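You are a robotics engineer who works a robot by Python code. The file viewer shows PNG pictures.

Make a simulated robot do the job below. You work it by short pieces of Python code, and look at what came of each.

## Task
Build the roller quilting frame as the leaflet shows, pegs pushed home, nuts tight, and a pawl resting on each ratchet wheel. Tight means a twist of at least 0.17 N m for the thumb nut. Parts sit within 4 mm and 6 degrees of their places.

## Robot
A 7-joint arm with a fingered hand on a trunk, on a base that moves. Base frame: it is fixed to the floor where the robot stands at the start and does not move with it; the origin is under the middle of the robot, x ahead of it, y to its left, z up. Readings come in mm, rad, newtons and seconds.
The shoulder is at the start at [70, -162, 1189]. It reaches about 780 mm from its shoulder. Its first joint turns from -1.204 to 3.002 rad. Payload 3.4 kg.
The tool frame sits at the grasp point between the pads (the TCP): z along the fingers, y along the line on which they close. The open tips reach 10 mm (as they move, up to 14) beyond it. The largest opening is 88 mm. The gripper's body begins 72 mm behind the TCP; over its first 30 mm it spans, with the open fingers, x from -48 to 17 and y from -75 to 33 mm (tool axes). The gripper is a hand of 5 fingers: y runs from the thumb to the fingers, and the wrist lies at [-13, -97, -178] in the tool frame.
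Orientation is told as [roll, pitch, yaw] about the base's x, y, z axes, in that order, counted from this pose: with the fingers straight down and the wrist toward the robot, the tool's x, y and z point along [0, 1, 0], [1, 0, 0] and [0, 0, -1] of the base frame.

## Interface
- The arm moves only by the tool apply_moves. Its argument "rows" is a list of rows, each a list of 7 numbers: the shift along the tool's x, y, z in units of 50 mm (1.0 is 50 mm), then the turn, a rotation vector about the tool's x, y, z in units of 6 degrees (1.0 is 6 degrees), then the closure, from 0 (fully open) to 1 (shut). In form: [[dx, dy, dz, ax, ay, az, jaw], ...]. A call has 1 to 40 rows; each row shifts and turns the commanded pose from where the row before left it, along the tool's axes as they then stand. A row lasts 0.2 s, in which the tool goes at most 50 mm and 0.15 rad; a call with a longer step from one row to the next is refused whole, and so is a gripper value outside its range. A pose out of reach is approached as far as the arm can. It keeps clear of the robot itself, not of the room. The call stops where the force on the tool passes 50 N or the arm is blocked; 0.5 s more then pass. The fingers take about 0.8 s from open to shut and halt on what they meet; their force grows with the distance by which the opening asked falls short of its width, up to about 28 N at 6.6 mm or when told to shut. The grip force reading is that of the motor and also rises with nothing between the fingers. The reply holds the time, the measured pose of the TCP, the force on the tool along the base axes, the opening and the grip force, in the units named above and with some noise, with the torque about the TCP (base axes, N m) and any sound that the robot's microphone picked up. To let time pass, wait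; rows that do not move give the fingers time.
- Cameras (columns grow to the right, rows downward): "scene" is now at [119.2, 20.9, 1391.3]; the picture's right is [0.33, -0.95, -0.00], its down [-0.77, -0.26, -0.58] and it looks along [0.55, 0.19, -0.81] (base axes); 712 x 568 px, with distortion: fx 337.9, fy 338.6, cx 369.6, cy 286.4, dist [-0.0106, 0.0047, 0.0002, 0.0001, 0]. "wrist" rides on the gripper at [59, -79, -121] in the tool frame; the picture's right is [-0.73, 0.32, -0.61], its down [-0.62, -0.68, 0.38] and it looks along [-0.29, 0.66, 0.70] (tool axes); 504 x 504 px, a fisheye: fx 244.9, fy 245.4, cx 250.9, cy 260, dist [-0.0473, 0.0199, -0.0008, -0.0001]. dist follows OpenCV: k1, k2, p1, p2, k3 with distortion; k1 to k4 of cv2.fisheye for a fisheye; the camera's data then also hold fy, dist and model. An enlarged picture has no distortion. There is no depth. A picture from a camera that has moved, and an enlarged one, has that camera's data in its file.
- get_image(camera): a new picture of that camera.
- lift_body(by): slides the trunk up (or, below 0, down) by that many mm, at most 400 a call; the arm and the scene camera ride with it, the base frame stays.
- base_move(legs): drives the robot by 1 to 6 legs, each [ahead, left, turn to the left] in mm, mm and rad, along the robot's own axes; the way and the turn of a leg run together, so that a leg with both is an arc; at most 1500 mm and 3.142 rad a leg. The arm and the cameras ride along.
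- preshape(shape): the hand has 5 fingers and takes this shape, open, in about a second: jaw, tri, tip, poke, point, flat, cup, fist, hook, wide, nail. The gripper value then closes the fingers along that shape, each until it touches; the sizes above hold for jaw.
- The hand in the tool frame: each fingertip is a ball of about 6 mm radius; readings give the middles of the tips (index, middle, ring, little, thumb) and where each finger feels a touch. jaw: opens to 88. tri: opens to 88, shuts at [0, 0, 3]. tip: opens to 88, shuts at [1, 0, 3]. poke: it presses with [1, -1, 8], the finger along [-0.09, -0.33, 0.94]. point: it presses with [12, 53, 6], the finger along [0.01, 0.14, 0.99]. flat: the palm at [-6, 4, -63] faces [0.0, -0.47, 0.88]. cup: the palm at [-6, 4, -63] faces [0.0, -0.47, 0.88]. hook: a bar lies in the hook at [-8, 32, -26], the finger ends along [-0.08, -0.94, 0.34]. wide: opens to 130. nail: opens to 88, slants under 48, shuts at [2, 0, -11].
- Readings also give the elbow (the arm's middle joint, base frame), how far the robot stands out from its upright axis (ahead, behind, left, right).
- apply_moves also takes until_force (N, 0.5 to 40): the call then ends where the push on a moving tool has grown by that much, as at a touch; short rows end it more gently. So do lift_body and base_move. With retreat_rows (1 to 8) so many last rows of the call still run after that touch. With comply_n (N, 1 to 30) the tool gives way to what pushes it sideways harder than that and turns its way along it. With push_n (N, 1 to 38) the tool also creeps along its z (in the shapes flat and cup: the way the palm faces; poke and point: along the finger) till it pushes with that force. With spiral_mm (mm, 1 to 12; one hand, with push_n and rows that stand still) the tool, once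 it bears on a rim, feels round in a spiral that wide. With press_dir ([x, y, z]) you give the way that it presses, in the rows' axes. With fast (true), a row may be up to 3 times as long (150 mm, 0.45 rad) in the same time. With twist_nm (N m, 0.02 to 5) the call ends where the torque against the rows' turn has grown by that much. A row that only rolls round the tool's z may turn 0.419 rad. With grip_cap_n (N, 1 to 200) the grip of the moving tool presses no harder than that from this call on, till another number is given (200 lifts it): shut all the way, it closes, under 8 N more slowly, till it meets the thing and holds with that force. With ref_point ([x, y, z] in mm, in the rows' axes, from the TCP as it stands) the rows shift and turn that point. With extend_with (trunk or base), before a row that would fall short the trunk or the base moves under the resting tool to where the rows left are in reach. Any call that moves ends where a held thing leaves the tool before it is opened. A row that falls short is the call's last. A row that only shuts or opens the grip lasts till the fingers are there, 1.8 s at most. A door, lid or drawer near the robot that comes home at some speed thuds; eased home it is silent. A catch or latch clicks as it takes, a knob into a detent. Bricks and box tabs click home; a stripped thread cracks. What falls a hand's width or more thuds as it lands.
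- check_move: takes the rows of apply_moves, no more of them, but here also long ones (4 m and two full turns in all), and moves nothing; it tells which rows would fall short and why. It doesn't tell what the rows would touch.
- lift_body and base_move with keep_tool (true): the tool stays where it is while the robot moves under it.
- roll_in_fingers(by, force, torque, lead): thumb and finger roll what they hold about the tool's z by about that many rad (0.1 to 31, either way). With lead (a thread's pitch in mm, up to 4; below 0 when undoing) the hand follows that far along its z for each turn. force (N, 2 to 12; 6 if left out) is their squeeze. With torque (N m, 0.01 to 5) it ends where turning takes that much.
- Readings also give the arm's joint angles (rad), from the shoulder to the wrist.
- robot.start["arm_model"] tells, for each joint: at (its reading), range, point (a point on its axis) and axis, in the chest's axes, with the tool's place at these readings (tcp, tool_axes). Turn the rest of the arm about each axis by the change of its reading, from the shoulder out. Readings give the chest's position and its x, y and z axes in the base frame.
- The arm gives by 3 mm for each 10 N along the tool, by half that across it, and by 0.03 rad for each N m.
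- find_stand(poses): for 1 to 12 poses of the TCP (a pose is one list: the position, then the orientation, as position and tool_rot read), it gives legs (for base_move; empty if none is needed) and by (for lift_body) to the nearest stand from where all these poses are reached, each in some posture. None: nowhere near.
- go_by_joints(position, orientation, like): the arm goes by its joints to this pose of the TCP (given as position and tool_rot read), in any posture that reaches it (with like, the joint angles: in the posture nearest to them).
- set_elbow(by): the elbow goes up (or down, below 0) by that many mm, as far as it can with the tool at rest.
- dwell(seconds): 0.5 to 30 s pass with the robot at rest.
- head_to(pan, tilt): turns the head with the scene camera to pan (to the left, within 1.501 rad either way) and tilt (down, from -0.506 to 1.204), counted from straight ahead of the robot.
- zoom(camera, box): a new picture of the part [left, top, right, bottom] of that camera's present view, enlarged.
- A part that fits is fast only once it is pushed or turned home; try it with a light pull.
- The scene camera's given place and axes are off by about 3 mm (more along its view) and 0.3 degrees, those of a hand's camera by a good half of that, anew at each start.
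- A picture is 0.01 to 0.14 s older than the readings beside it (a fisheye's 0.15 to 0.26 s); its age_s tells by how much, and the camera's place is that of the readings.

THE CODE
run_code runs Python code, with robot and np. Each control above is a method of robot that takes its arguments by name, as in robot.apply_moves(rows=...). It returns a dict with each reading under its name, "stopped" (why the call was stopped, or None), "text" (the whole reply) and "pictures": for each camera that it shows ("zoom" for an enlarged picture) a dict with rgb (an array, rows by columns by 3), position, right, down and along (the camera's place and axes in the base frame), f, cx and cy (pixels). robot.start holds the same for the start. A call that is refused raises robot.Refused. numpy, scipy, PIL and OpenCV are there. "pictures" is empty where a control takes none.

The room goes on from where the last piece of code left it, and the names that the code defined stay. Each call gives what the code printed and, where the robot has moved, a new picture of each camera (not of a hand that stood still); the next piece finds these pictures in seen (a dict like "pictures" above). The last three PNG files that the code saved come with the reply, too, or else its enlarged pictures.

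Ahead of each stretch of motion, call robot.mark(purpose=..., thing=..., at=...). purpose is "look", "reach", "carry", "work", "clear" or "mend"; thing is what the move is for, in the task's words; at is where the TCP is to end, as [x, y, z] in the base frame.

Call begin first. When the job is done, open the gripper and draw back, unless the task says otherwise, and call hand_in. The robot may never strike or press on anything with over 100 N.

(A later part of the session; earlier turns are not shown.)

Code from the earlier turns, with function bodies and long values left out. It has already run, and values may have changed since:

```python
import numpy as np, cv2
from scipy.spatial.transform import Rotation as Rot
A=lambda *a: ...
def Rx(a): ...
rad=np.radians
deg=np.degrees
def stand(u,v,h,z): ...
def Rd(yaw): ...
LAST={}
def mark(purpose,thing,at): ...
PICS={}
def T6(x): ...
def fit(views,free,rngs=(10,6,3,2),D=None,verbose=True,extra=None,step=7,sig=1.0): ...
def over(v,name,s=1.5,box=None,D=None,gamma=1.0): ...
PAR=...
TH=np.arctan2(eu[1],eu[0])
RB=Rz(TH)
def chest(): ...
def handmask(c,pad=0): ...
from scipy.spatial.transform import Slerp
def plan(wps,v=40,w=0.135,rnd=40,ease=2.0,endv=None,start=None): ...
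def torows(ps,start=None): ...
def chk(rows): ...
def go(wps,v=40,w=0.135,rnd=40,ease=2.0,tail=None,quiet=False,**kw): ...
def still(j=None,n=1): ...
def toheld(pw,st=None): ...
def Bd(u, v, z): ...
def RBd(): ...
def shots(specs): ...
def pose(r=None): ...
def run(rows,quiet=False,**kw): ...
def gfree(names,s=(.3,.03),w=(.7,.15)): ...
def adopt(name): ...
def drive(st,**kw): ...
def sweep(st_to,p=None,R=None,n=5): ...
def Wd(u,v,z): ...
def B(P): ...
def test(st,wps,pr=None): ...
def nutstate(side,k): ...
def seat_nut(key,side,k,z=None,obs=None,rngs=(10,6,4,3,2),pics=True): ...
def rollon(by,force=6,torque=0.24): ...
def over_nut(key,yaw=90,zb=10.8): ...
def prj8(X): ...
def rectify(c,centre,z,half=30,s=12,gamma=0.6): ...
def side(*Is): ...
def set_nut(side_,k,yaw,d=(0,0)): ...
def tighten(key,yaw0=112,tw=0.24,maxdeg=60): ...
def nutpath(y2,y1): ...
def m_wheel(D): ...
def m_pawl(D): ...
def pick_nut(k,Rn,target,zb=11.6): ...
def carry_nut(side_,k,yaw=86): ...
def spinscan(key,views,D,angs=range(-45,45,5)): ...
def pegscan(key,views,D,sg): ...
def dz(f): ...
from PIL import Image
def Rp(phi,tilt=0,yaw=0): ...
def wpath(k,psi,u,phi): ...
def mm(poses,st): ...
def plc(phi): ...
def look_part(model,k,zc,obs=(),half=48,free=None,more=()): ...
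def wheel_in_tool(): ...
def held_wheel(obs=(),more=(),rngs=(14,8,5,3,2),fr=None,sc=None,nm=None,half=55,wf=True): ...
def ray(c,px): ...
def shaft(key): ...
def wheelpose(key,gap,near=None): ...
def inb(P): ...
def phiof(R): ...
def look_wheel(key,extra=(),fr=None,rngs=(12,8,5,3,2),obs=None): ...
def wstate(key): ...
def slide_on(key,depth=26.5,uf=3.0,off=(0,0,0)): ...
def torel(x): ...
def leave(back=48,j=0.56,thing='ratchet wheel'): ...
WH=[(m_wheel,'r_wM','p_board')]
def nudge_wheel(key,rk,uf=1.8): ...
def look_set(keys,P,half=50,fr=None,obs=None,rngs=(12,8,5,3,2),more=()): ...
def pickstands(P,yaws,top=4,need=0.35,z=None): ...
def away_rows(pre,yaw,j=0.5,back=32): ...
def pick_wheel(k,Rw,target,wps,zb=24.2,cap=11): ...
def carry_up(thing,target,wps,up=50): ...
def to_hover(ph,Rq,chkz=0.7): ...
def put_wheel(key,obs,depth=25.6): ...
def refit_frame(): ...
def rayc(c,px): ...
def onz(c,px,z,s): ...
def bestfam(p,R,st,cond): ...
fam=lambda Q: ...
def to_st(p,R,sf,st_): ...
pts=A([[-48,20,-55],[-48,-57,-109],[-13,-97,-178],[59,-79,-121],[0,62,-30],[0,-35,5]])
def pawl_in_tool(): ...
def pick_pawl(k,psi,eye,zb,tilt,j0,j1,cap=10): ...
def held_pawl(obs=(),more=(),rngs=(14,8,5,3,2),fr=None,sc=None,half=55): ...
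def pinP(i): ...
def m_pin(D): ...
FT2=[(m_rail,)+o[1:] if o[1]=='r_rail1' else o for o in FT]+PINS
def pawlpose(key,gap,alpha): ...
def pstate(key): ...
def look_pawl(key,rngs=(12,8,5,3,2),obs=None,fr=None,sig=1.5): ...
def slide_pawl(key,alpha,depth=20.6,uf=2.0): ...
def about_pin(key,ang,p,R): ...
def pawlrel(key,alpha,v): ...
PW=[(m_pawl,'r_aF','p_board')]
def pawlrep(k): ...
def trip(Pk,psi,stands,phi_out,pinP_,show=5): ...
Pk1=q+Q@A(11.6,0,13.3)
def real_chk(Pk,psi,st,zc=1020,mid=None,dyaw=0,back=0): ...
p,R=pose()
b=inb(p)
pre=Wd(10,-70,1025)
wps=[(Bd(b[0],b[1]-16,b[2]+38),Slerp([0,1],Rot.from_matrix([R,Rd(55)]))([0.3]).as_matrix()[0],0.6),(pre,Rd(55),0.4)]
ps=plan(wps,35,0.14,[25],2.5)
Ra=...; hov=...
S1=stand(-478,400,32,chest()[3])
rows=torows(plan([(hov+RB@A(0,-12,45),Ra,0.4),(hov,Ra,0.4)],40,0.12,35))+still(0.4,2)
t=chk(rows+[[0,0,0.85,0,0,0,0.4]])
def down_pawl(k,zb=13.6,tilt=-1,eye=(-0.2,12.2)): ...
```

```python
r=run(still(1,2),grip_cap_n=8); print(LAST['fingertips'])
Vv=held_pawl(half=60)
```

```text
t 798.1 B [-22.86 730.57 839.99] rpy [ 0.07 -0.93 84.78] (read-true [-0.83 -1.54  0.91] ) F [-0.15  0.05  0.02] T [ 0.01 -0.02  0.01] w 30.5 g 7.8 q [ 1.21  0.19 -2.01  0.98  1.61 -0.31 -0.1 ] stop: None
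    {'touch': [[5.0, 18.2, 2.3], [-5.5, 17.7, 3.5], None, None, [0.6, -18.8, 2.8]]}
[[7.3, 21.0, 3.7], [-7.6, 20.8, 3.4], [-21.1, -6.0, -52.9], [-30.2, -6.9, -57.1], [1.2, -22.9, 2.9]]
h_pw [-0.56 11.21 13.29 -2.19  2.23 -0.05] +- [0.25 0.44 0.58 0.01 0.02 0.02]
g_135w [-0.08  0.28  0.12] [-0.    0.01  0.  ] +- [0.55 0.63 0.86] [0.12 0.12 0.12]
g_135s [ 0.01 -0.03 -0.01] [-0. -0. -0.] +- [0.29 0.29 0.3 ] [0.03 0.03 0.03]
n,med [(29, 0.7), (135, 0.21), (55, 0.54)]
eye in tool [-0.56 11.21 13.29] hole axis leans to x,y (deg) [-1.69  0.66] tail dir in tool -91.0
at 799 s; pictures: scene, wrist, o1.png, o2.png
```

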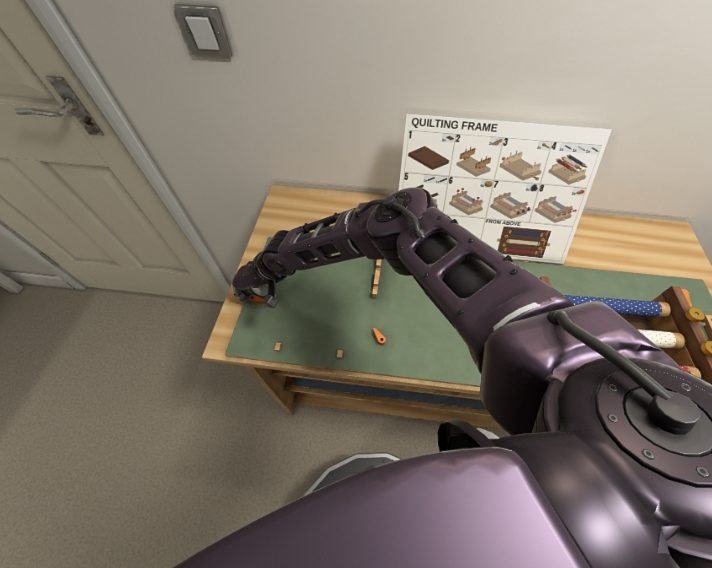

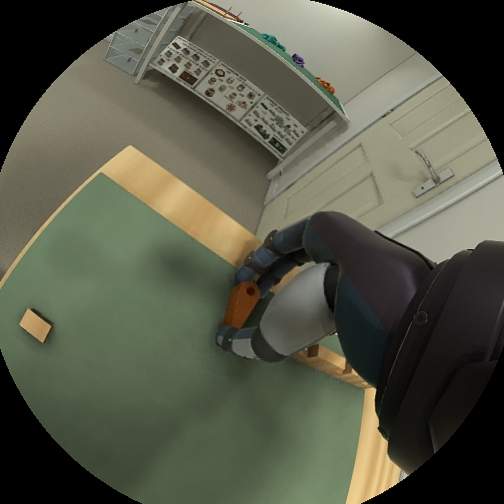

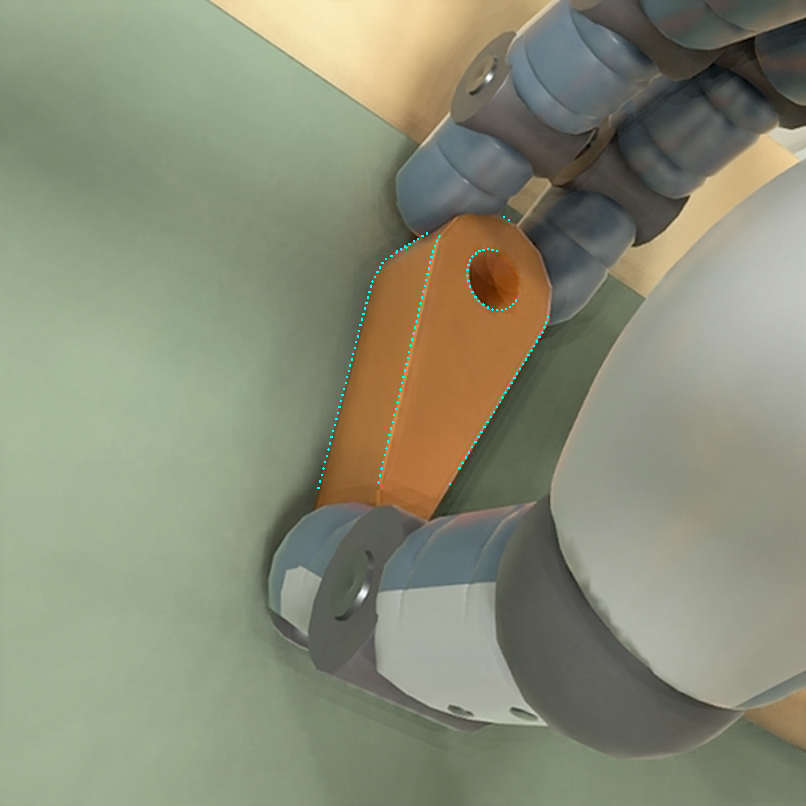

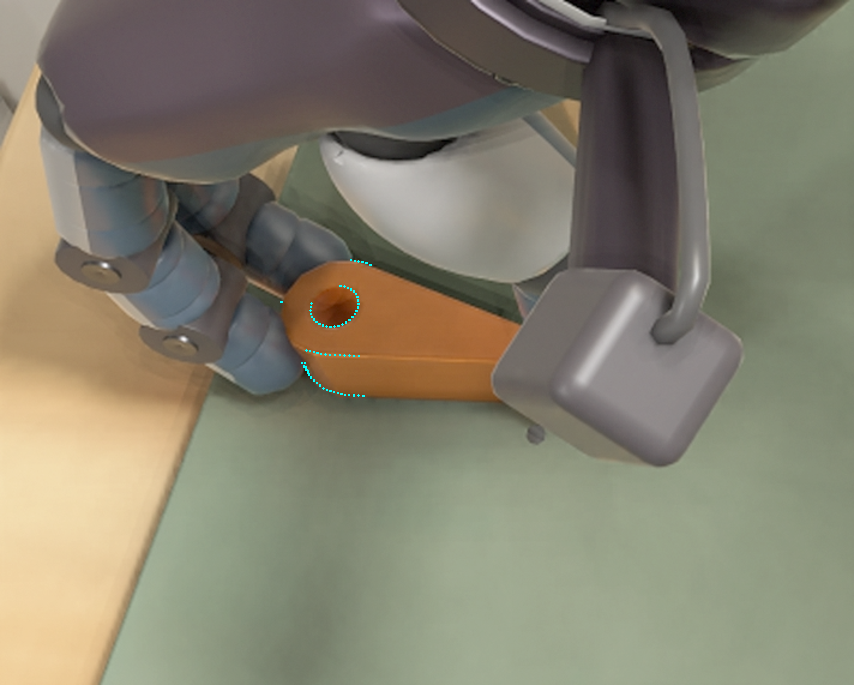

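```python
p,R=pose()
mark('carry','pawl',Bd(15,-146,78))
go([(p+A(0,0,38),R,1)],v=14,tail=still(1,1)); print(LAST['fingertips'])
Vv=held_pawl(half=60)
```

```text
t 801.2 B [-22.94 730.62 878.31] rpy [ 0.1  -0.9  84.77] (read-true [-0.39 -1.35  0.89] ) F [ 0.66 -0.25  1.1 ] T [-0.   -0.01  0.01] w 31.9 g 5.6 q [ 1.32  0.24 -2.05  1.13  1.49 -0.33  0.1 ] stop: None
    {'touch': [[4.4, 18.6, 2.9], [-4.3, 17.9, 2.9], None, None, [-1.8, -18.6, 2.0]]}
[[7.3, 21.0, 3.7], [-7.5, 21.3, 2.8], [-20.7, -4.3, -55.1], [-31.0, -4.4, -59.5], [-0.3, -23.6, 2.3]]
h_pw [-0.48 11.31 14.35 -2.2   2.22  0.06] +- [0.24 0.43 0.54 0.01 0.02 0.02]
g_136w [ 0.33 -0.1   0.08] [-0. -0. -0.] +- [0.55 0.64 0.84] [0.12 0.12 0.12]
g_136s [-0.03  0.01 -0.01] [0. 0. 0.] +- [0.29 0.29 0.3 ] [0.03 0.03 0.03]
n,med [(36, 0.47), (145, 0.16), (38, 0.45)]
eye in tool [-0.48 11.31 14.35] hole axis leans to x,y (deg) [ 0.75 -2.3 ] tail dir in tool -90.6
at 801 s; pictures: scene, wrist, o1.png, o2.png
```

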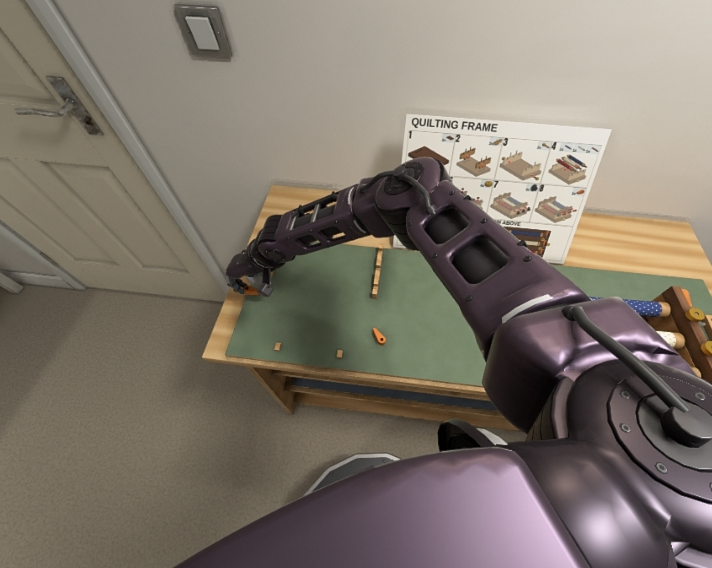

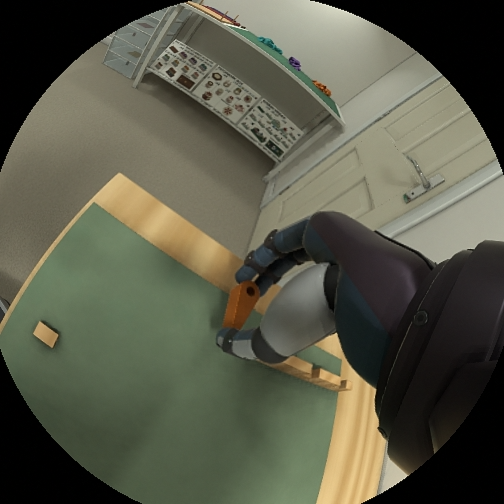

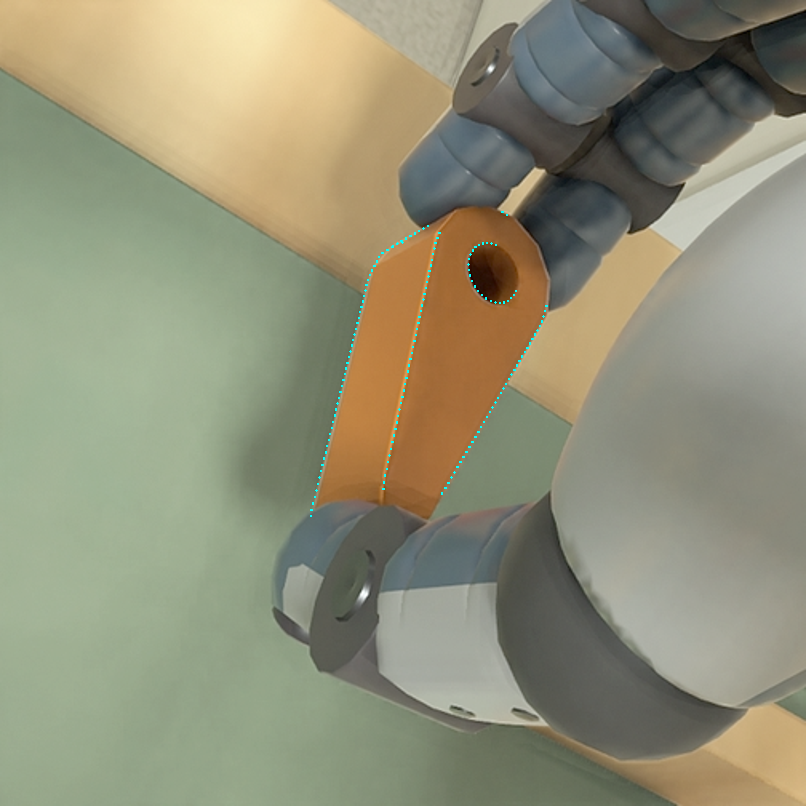

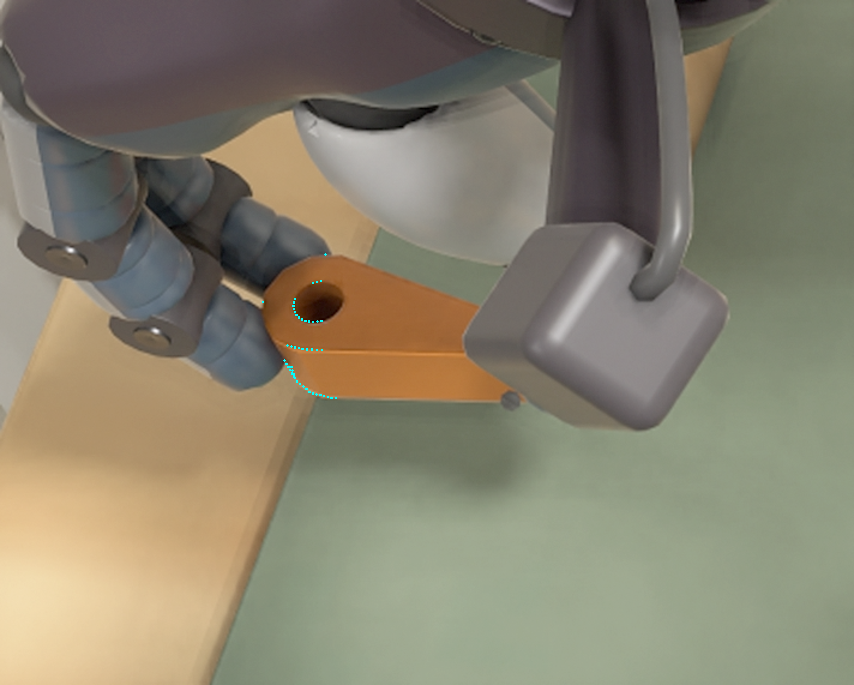

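```python
def wz(box=(190,262,290,362)):
    return robot.zoom(camera='wrist',box=list(box))['pictures']['zoom']['rgb']
i0=wz()
p,R=pose()
go([(Wd(-40,650,890),Rd(74),1)],v=35,tail=still(1,1)); print(LAST['fingertips'])
i1=wz()
side(Image.fromarray(i0).resize((756,756)),Image.fromarray(i1).resize((756,756))).save('o3.png')
Vv=held_pawl(half=60)
```

```text
t 802.7 B [-40.01 649.62 890.33] rpy [-0.1  -0.04 74.05] (read-true [ 0.02 -0.75  0.47] ) F [-0.69 -0.36 -0.5 ] T [-0.03 -0.04  0.  ] w 29.7 g 5.7 q [ 1.29  0.53 -1.94  1.62  0.72 -0.57  0.87] stop: None
    {'touch': [[3.8, 18.3, 3.4], [-5.4, 17.8, 4.3], None, None, [-0.3, -19.0, 3.1]]}
[[7.3, 21.0, 3.7], [-6.6, 21.0, 3.5], [-20.7, -4.3, -55.1], [-31.0, -4.4, -59.5], [0.4, -22.8, 2.8]]
h_pw [-0.83 11.82 15.58 -2.18  2.24  0.04] +- [0.26 0.47 0.59 0.01 0.02 0.02]
g_137w [-0.07 -0.12 -0.09] [ 0.  0. -0.] +- [0.56 0.59 0.87] [0.12 0.12 0.12]
g_137s [0.01 0.01 0.01] [ 0. -0.  0.] +- [0.29 0.29 0.3 ] [0.03 0.03 0.03]
n,med [(33, 0.4), (135, 0.17), (19, 0.39)]
eye in tool [-0.83 11.82 15.58] hole axis leans to x,y (deg) [ 0.32 -1.53] tail dir in tool -91.7
at 803 s; pictures: scene, wrist, o3.png, o1.png, o2.png
```

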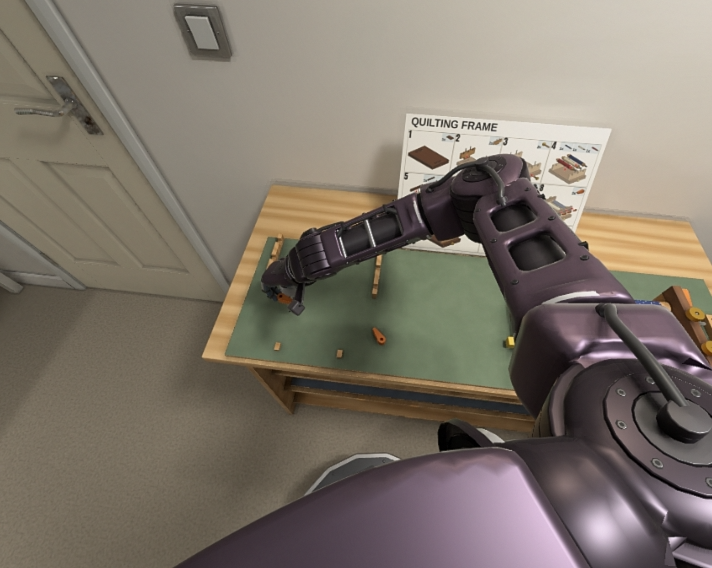

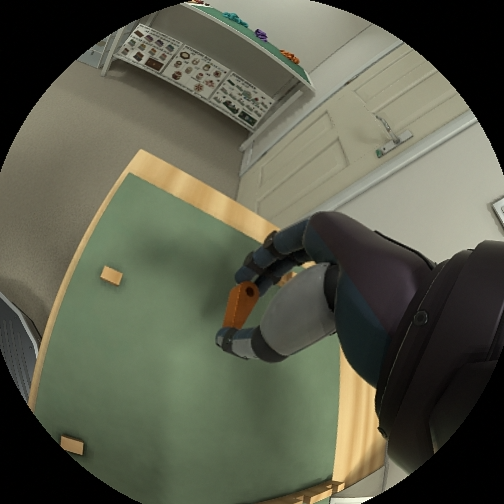

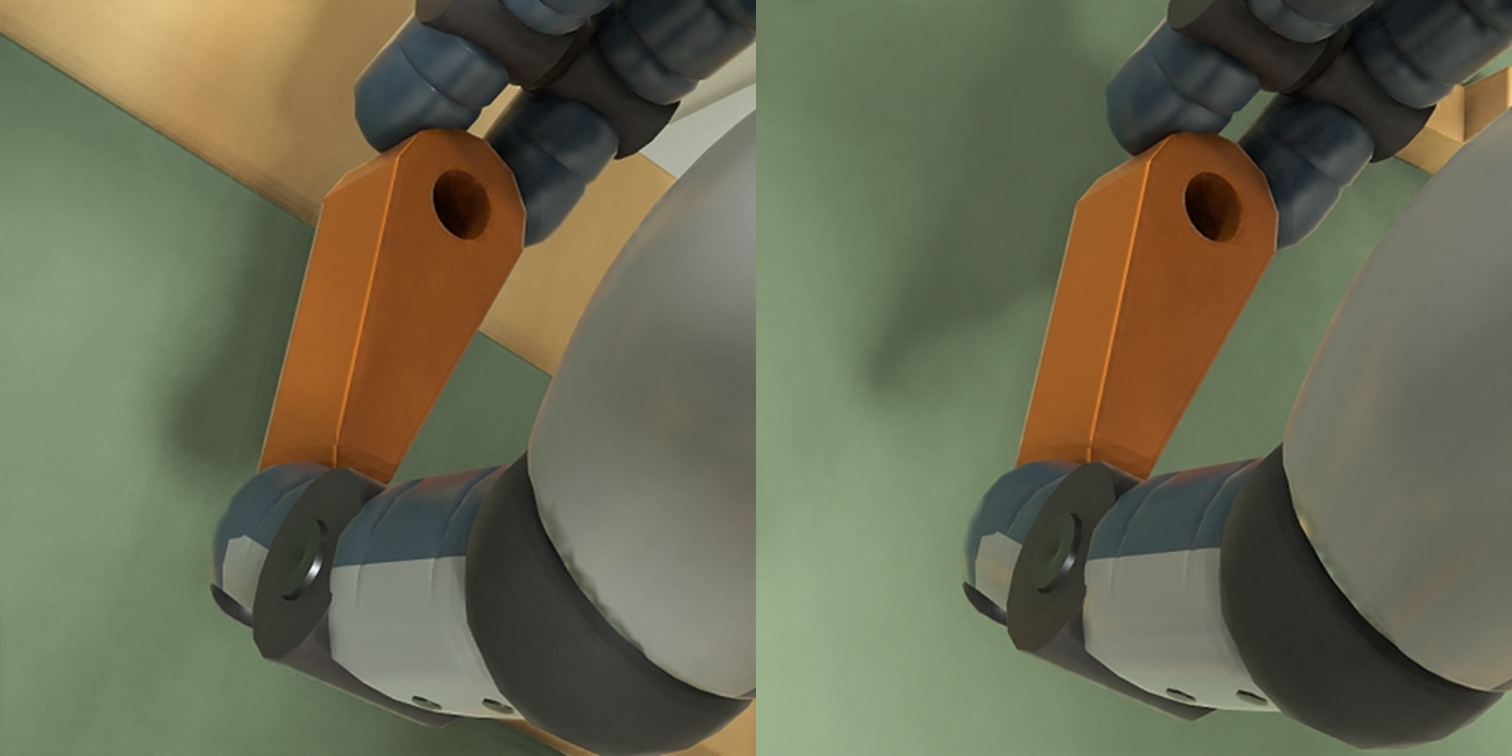

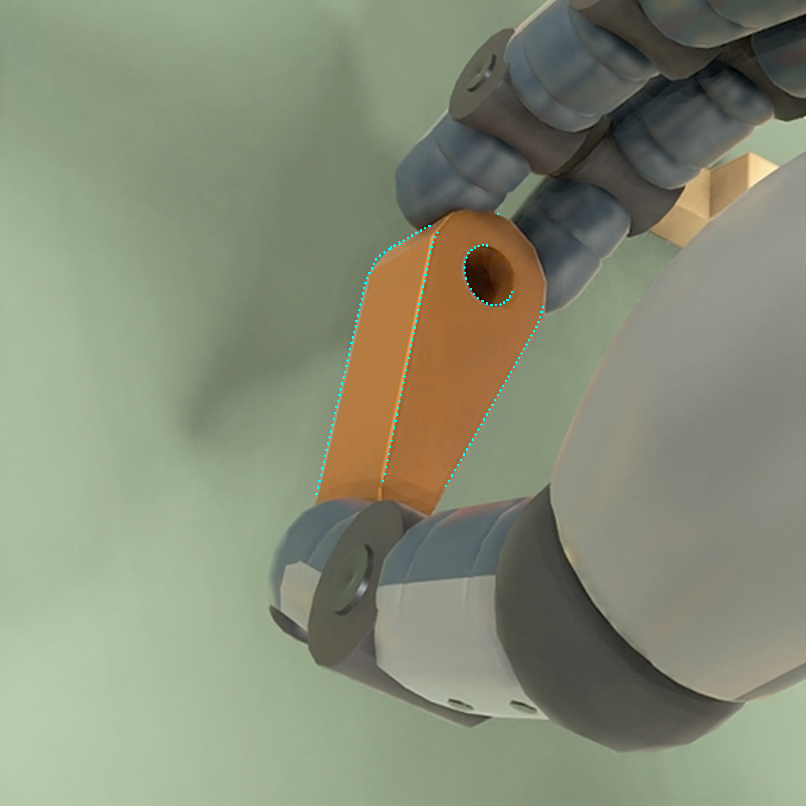

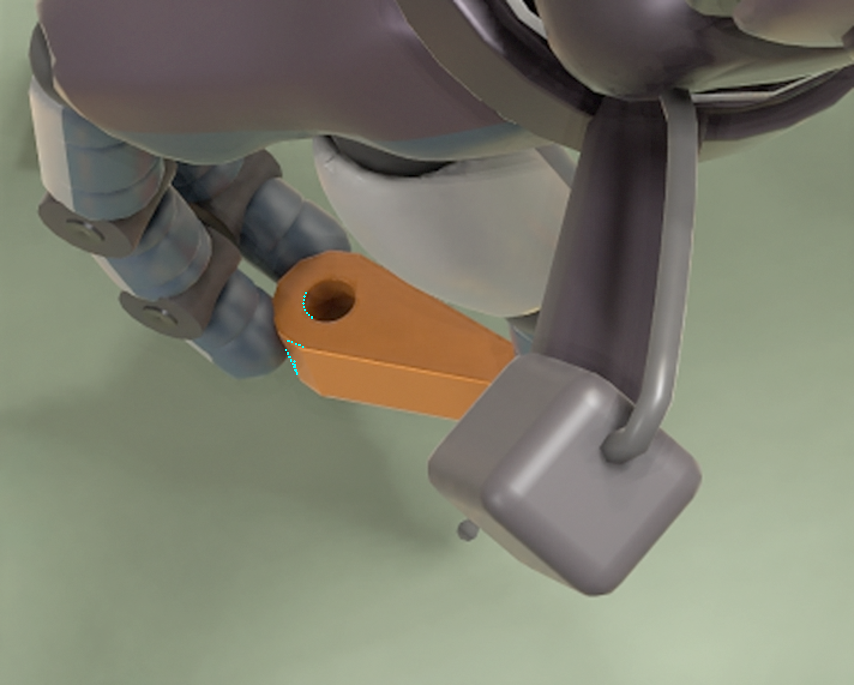

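```python
i1=wz((205,268,275,338))
go([(Wd(-55,600,1020),Rd(55),1)],v=45,w=0.14); print(LAST['fingertips'])
i2=wz((205,268,275,338))
a=Image.fromarray(i1).resize((840,840)); b_=Image.fromarray(i2).resize((840,840))
side(a,b_).save('o3.png')
g1=cv2.Canny(cv2.GaussianBlur(np.array(a)[:,:,0],(0,0),2),8,20); g2=cv2.Canny(cv2.GaussianBlur(np.array(b_)[:,:,0],(0,0),2),8,20)
Image.fromarray(np.dstack([g1,g2,g2])).save('o1.png')
```

```text
t 804.3 B [ -55.3   599.41 1020.72] rpy [ 0.12 -0.13 54.91] (read-true [-0.17 -0.91  0.08] ) F [-0.12 -0.08  0.  ] T [0.02 0.05 0.  ] w 30.8 g 5.0 q [ 1.48  0.74 -1.78  2.13  0.75 -1.09  1.23] stop: None
    {'touch': [[4.2, 17.4, 3.0], [-5.6, 18.0, 3.0], None, None, [-0.7, -19.0, 3.0]]}
[[7.3, 21.0, 3.7], [-7.5, 20.6, 3.8], [-20.7, -4.3, -55.1], [-31.0, -4.4, -59.5], [0.1, -22.9, 1.7]]
at 804 s; pictures: scene, wrist, o3.png, o1.png
```

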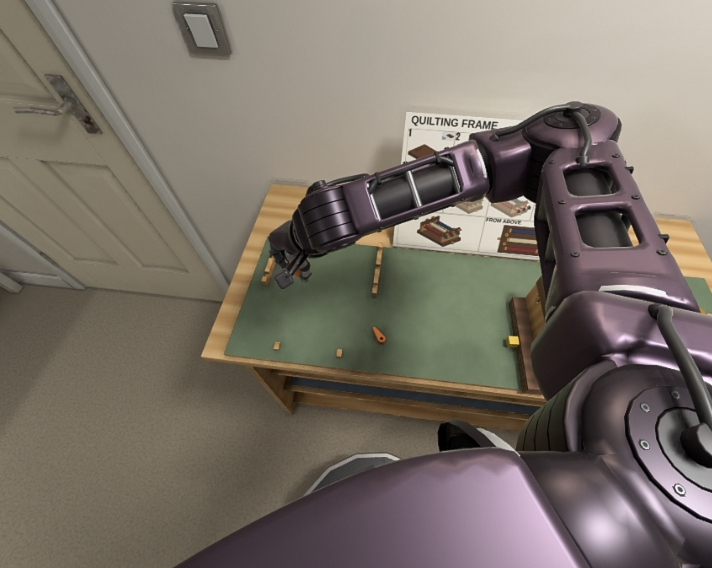

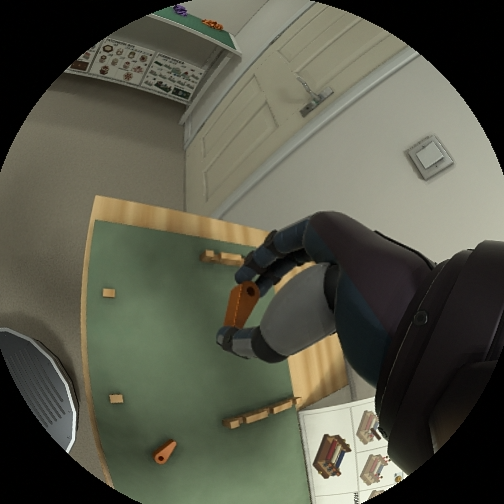

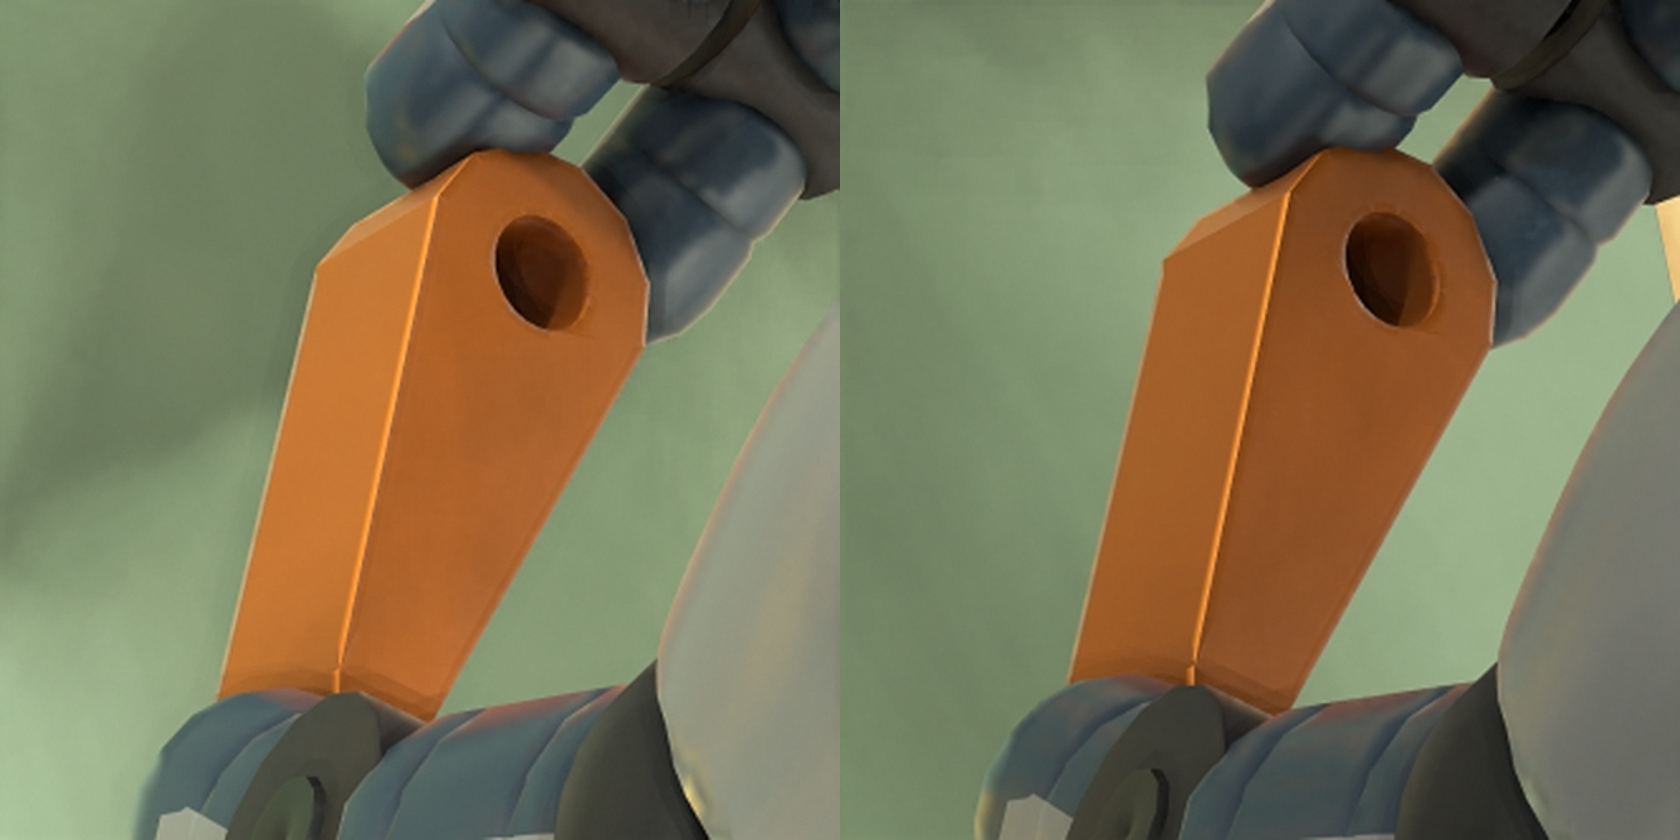

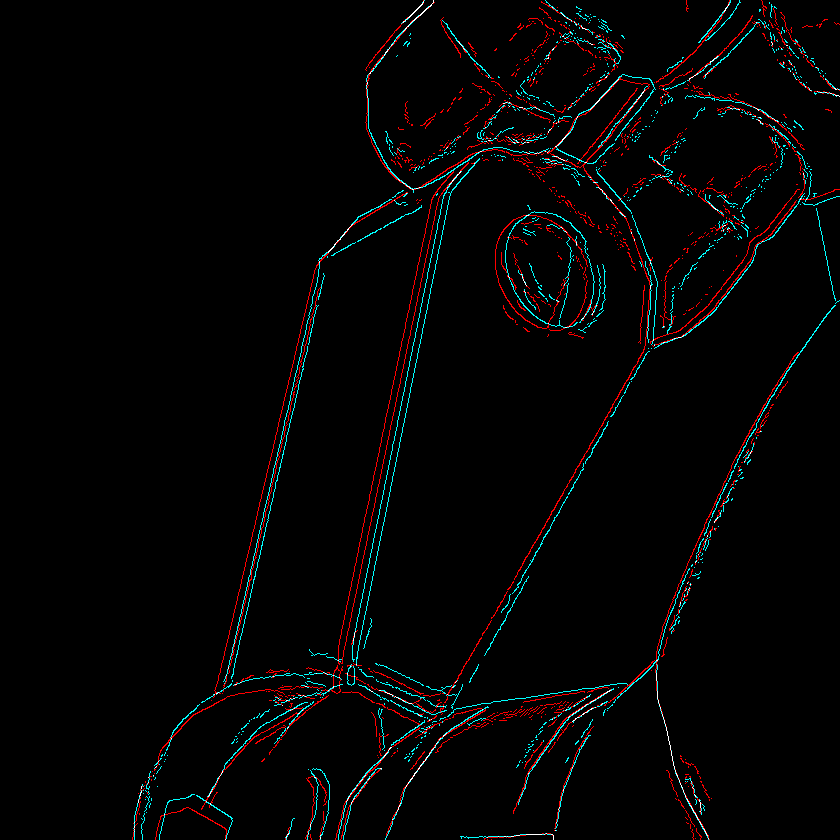

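```python
PAR['h_pw'][:3]=[-0.9,11.6,14.8]
S_=stand(-472,-105,10,chest()[3])
ph,Rq=pawlpose('r_pinM',10,12); print(inb(ph),phiof(Rq))
path=[(Bd(15,-200,145),Rp(-90,35)),(ph,Rq),(pawlpose('r_pinM',-21,12)[0],Rq)]
t=test(S_,path); print(sweep(S_)[1:],t[:80])
if t.startswith('every row'):
    drive(S_)
    refit_frame()
    Vv=held_pawl(obs=FT2+WH+PW,half=60)
```

```text
[  14.69 -178.43   79.13] -76.31881065955174
[([-462.0, 296.0], [-24.0, 467.0, 1021.0]), ([-453.0, 196.0], [-3.0, 333.0, 1021.0]), ([-451.0, 95.0], [7.0, 197.0, 1021.0]), ([-458.0, -5.0], [7.0, 61.0, 1021.0]), ([-472.0, -105.0], [-3.0, -74.0, 1021.0])] every row is in reach
fingertips at the last pose, as now bent (base frame): [[4
t 807.5 B [  -0.63  -79.66 1020.36] rpy [ 0.21 -0.02 33.01] (read-true [ 0.42 -0.72 -0.56] ) F [ 0.63 -0.85  0.5 ] T [-0.02  0.01 -0.04] w 30.8 g 6.1 q [ 1.48  0.74 -1.78  2.13  0.75 -1.09  1.23] stop: None
    {'touch': [[4.2, 18.2, 2.8], [-5.2, 18.4, 3.9], None, None, [-1.8, -18.6, 2.9]]}
stand [-469.63 -110.41 1283.6 ] 10.0
p_board [-42.32   7.61 855.25] rpy [0.   0.   2.96] +- [0.4  0.39 0.24] [0.   0.   0.04]
g_138s [ 0.05  0.15 -0.26] [-0.02  0.01  0.01] +- [0.29 0.29 0.24] [0.03 0.03 0.03]
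g_138w [-0.49 -1.68  0.6 ] [-0.01  0.   -0.02] +- [0.46 0.46 0.44] [0.1  0.1  0.08]
n,med [(1036, 0.45), (879, 0.47), (571, 0.35)]
h_pw [-1.26 12.24 15.27 -2.18  2.27  0.05] +- [0.25 0.47 0.57 0.01 0.02 0.02]
g_139w [-0.82 -1.41  0.38] [ 0.03 -0.03 -0.  ] +- [0.21 0.14 0.24] [0.07 0.08 0.05]
g_139s [-0.1   0.09  0.03] [ 0.01 -0.    0.  ] +- [0.24 0.22 0.27] [0.02 0.02 0.03]
n,med [(821, 0.46), (397, 0.34), (388, 0.48)]
eye in tool [-1.26 12.24 15.27] hole axis leans to x,y (deg) [ 1.6  -0.82] tail dir in tool -92.2
at 807 s; pictures: scene, wrist, o3.png, o1.png, o2.png
```

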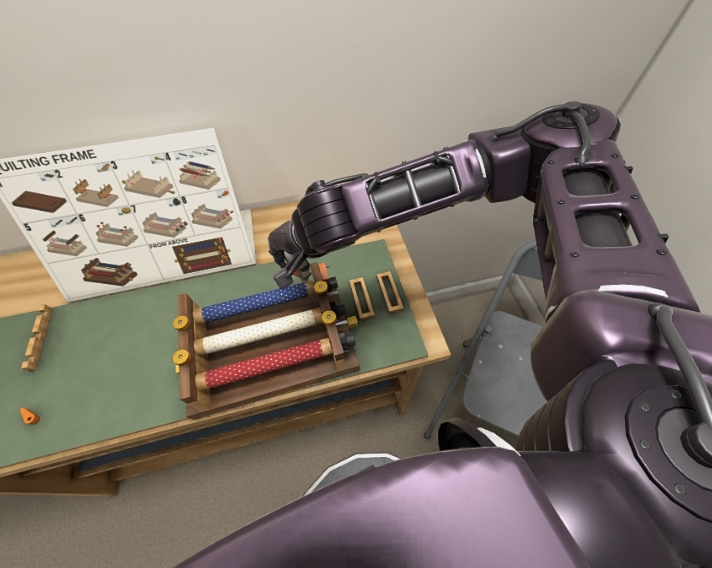

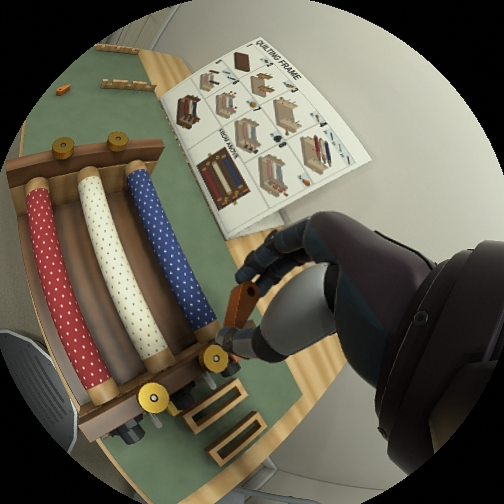

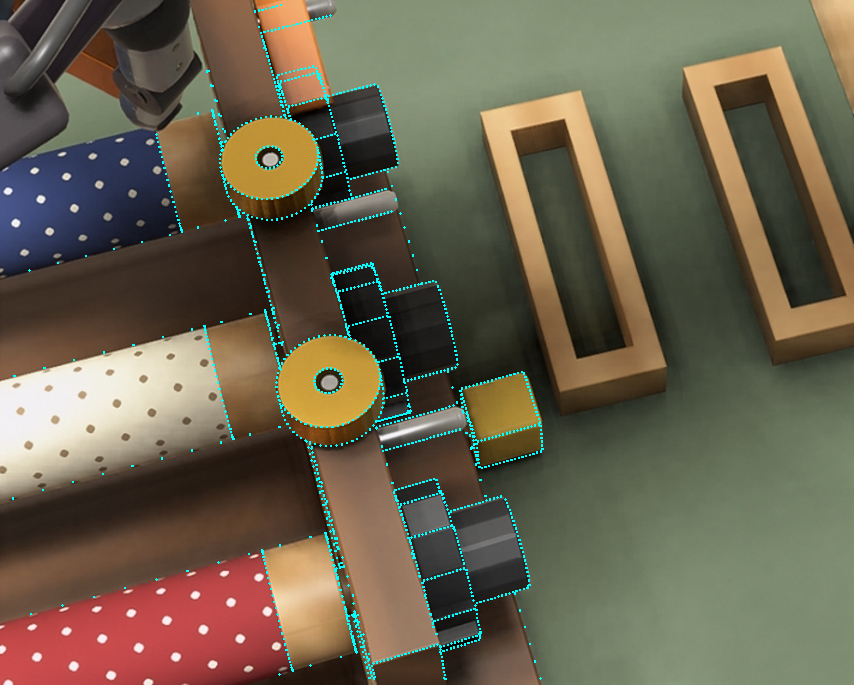

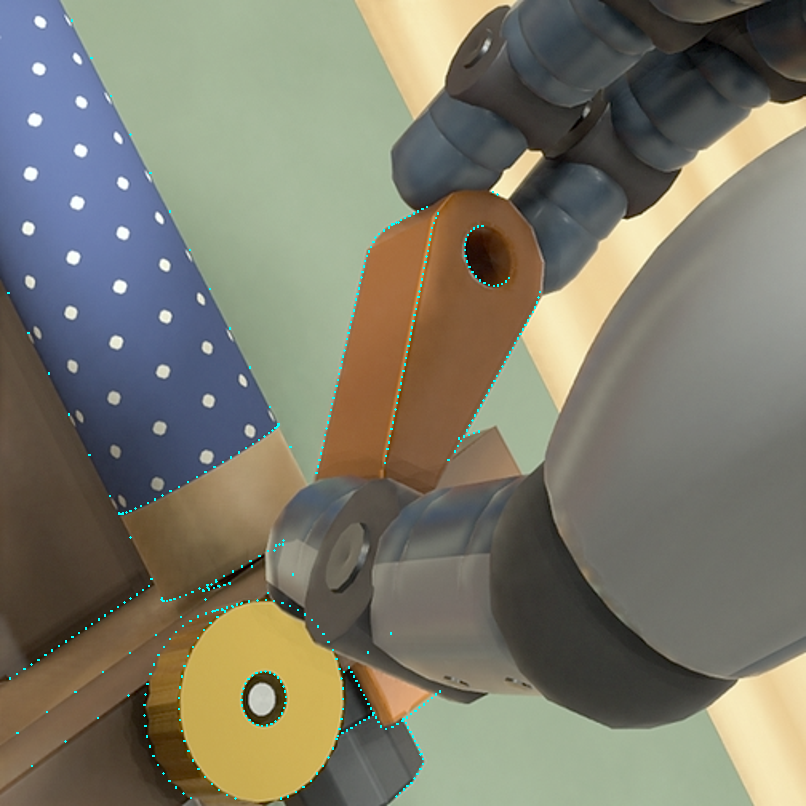

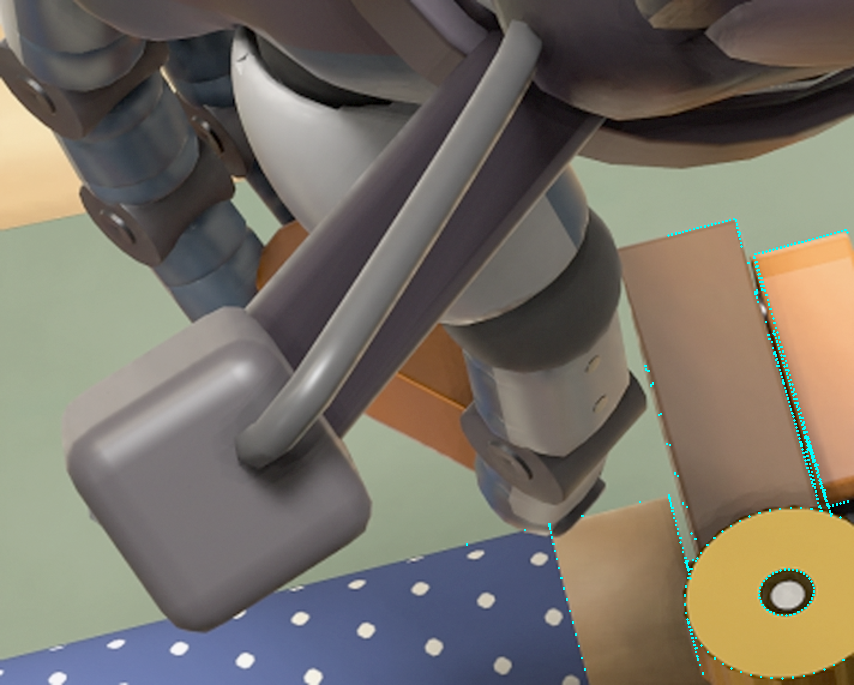

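```python
def pawl_hover(key,alpha,gap=7):
    ph,Rq=pawlpose(key,gap,alpha); b=inb(ph); print(b,phiof(Rq))
    p,R=pose()
    Rm=Slerp([0,1],Rot.from_matrix([R,Rq]))([0.68]).as_matrix()[0]
    wps=[(Bd(b[0]+2,-200,150),Rm,1),(ph-RBd()@A(0,18,0),Rq,1),(ph,Rq,1)]
    ps=plan(wps,34,0.14,[40,10],2.5)
    print([inb(q_).round(0).tolist() for q_,_,_ in ps])
    print([round(min(inb(q_+R_@x)[2] for x in pts)) for q_,R_,_ in ps])
    rows=torows(ps)+still(1,2)
    t=chk(rows+[[0,0,0.6,0,0,0,1]]); print(len(rows),t[:60])
    if t.startswith('every row'):
        run(rows); print(LAST['fingertips'],LAST['elbow'])
        return look_pawl(key)
mark('carry','pawl',pawlpose('r_pinM',-20.6,15)[0])
res=pawl_hover('r_pinM',15)
```

```text
[  14.7  -176.     80.63] -72.78114010790635
[[35.0, -94.0, 165.0], [34.0, -102.0, 164.0], [32.0, -114.0, 162.0], [29.0, -127.0, 160.0], [27.0, -140.0, 158.0], [25.0, -153.0, 157.0], [23.0, -166.0, 155.0], [21.0, -177.0, 151.0], [19.0, -185.0, 147.0], [17.0, -192.0, 139.0], [16.0, -197.0, 125.0], [16.0, -196.0, 109.0], [15.0, -195.0, 93.0], [15.0, -192.0, 84.0], [15.0, -181.0, 81.0], [15.0, -176.0, 81.0]]
[160, 159, 157, 155, 154, 153, 152, 150, 135, 118, 96, 71, 48, 34, 31, 31]
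18 every row is in reach
fingertips at the last pose, as now be
t 811.1 B [ -19.13 -167.08  935.29] rpy [88.   17.17  1.94] (read-true [0.18 0.41 0.01] ) F [-0.23  0.27 -0.23] T [-0.01 -0.03  0.01] w 31.1 g 5.5 q [ 1.01  1.02 -2.09  1.66  1.29  0.72  1.59] stop: None
    {'touch': [[4.6, 18.7, 3.2], [-5.6, 18.6, 4.5], None, None, [-0.7, -17.4, 2.5]]}
[[7.3, 21.0, 3.7], [-7.6, 21.0, 3.8], [-20.7, -4.3, -55.1], [-31.0, -4.4, -59.5], [0.1, -22.9, 2.5]] [516.4, -423.9, 1175.4]
h_pw [-0.44 11.91 15.09 -2.18  2.29  0.08] +- [0.09 0.1  0.11 0.   0.01 0.01]
p_board [-42.16   7.72 855.28] rpy [0.   0.   2.96] +- [0.37 0.36 0.18] [0.   0.   0.03]
g_140w [ 0.73 -2.32 -0.71] [-0.24 -0.15 -0.08] +- [0.36 0.38 0.19] [0.03 0.04 0.05]
g_140s [-0.08  0.2  -0.01] [ 0.01 -0.01  0.02] +- [0.28 0.28 0.25] [0.02 0.02 0.03]
n,med [(760, 0.53), (452, 0.51), (801, 0.47), (1360, 0.49), (1243, 0.41)]
eye in tool [-0.44 11.91 15.09] hole axis leans to x,y (deg) [ 2.88 -1.34] tail dir in tool -93.0
eye - tip (u,v,z) [-0.66 -9.4  -0.54] axis leans u,z (deg) [0.08 0.96] alpha 14.2
at 811 s; pictures: scene, wrist, o1.png, o2.png
```

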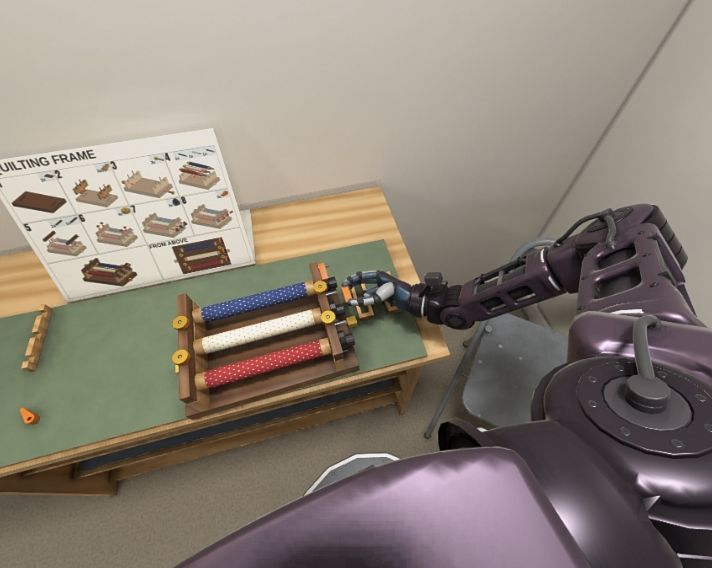

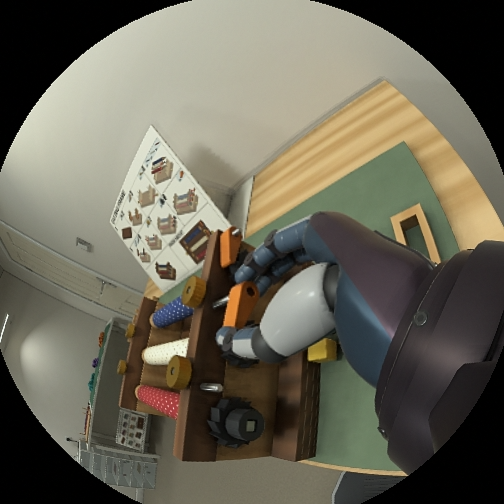

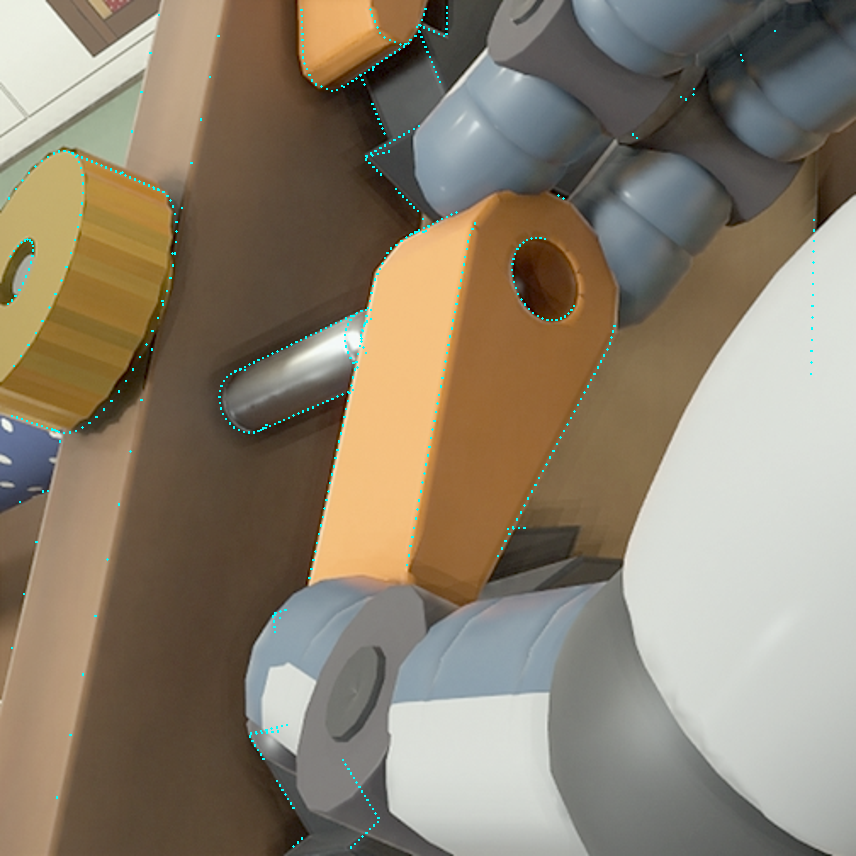

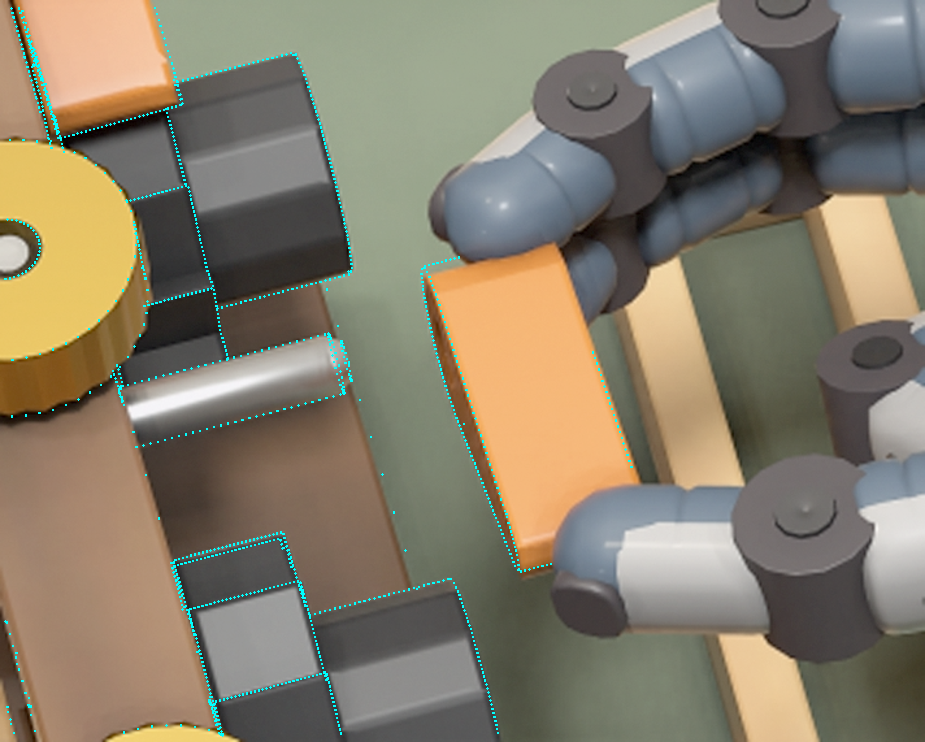

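```python
r=slide_pawl('r_pinM',14,depth=20.8)
Vv,nm=look_pawl('r_pinM')
```

```text
eye - tip (u,v,z) [-0.66 -9.4  -0.54] axis leans u,z (deg) [0.08 0.96] alpha 14.2
t 814.7 B [ -20.09 -139.04  936.14] rpy [87.1  17.08  1.72] (read-true [0.08 0.12 0.46] ) F [ 0.68 -0.15 -2.1 ] T [-0.01  0.01  0.04] w 31.3 g 7.1 q [ 0.99  0.98 -2.03  1.7   1.4   0.66  1.46] stop: stopped in row 15: the force on the tool changed by as much as was asked; the commanded pose now lies on the row's line, as far along as the tool got
    {'touch': [[5.6, 18.4, 3.1], [-4.7, 18.2, 2.8], None, None, [-1.6, -18.2, 1.8]], 'stopped in row 15': "the force on the tool changed by as much as was asked; the commanded pose now lies on the row's line, as far along as the tool got"}
[[8.0, 21.2, 3.2], [-7.9, 21.7, 3.0], [-20.7, -4.3, -55.1], [-31.0, -4.4, -59.5], [-0.4, -22.0, 1.7]]
h_pw [-0.15 11.41 14.06 -2.17  2.31  0.08] +- [0.08 0.1  0.11 0.   0.01 0.01]
p_board [-42.38   7.67 855.23] rpy [0.   0.   3.06] +- [0.37 0.36 0.18] [0.   0.   0.04]
g_141w [ 1.22 -1.78 -0.74] [-0.22 -0.13 -0.06] +- [0.36 0.37 0.19] [0.03 0.04 0.05]
g_141s [-0.09  0.17  0.18] [ 0.   -0.01  0.01] +- [0.28 0.28 0.25] [0.02 0.02 0.03]
n,med [(792, 0.49), (404, 0.37), (716, 0.64), (1191, 0.67), (1168, 0.45)]
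eye in tool [-0.15 11.41 14.06] hole axis leans to x,y (deg) [ 3.2  -1.09] tail dir in tool -93.4
eye - tip (u,v,z) [ 0.03 17.98  0.6 ] axis leans u,z (deg) [0.44 0.36] alpha 13.6
at 815 s; pictures: scene, wrist, o1.png, o2.png
```

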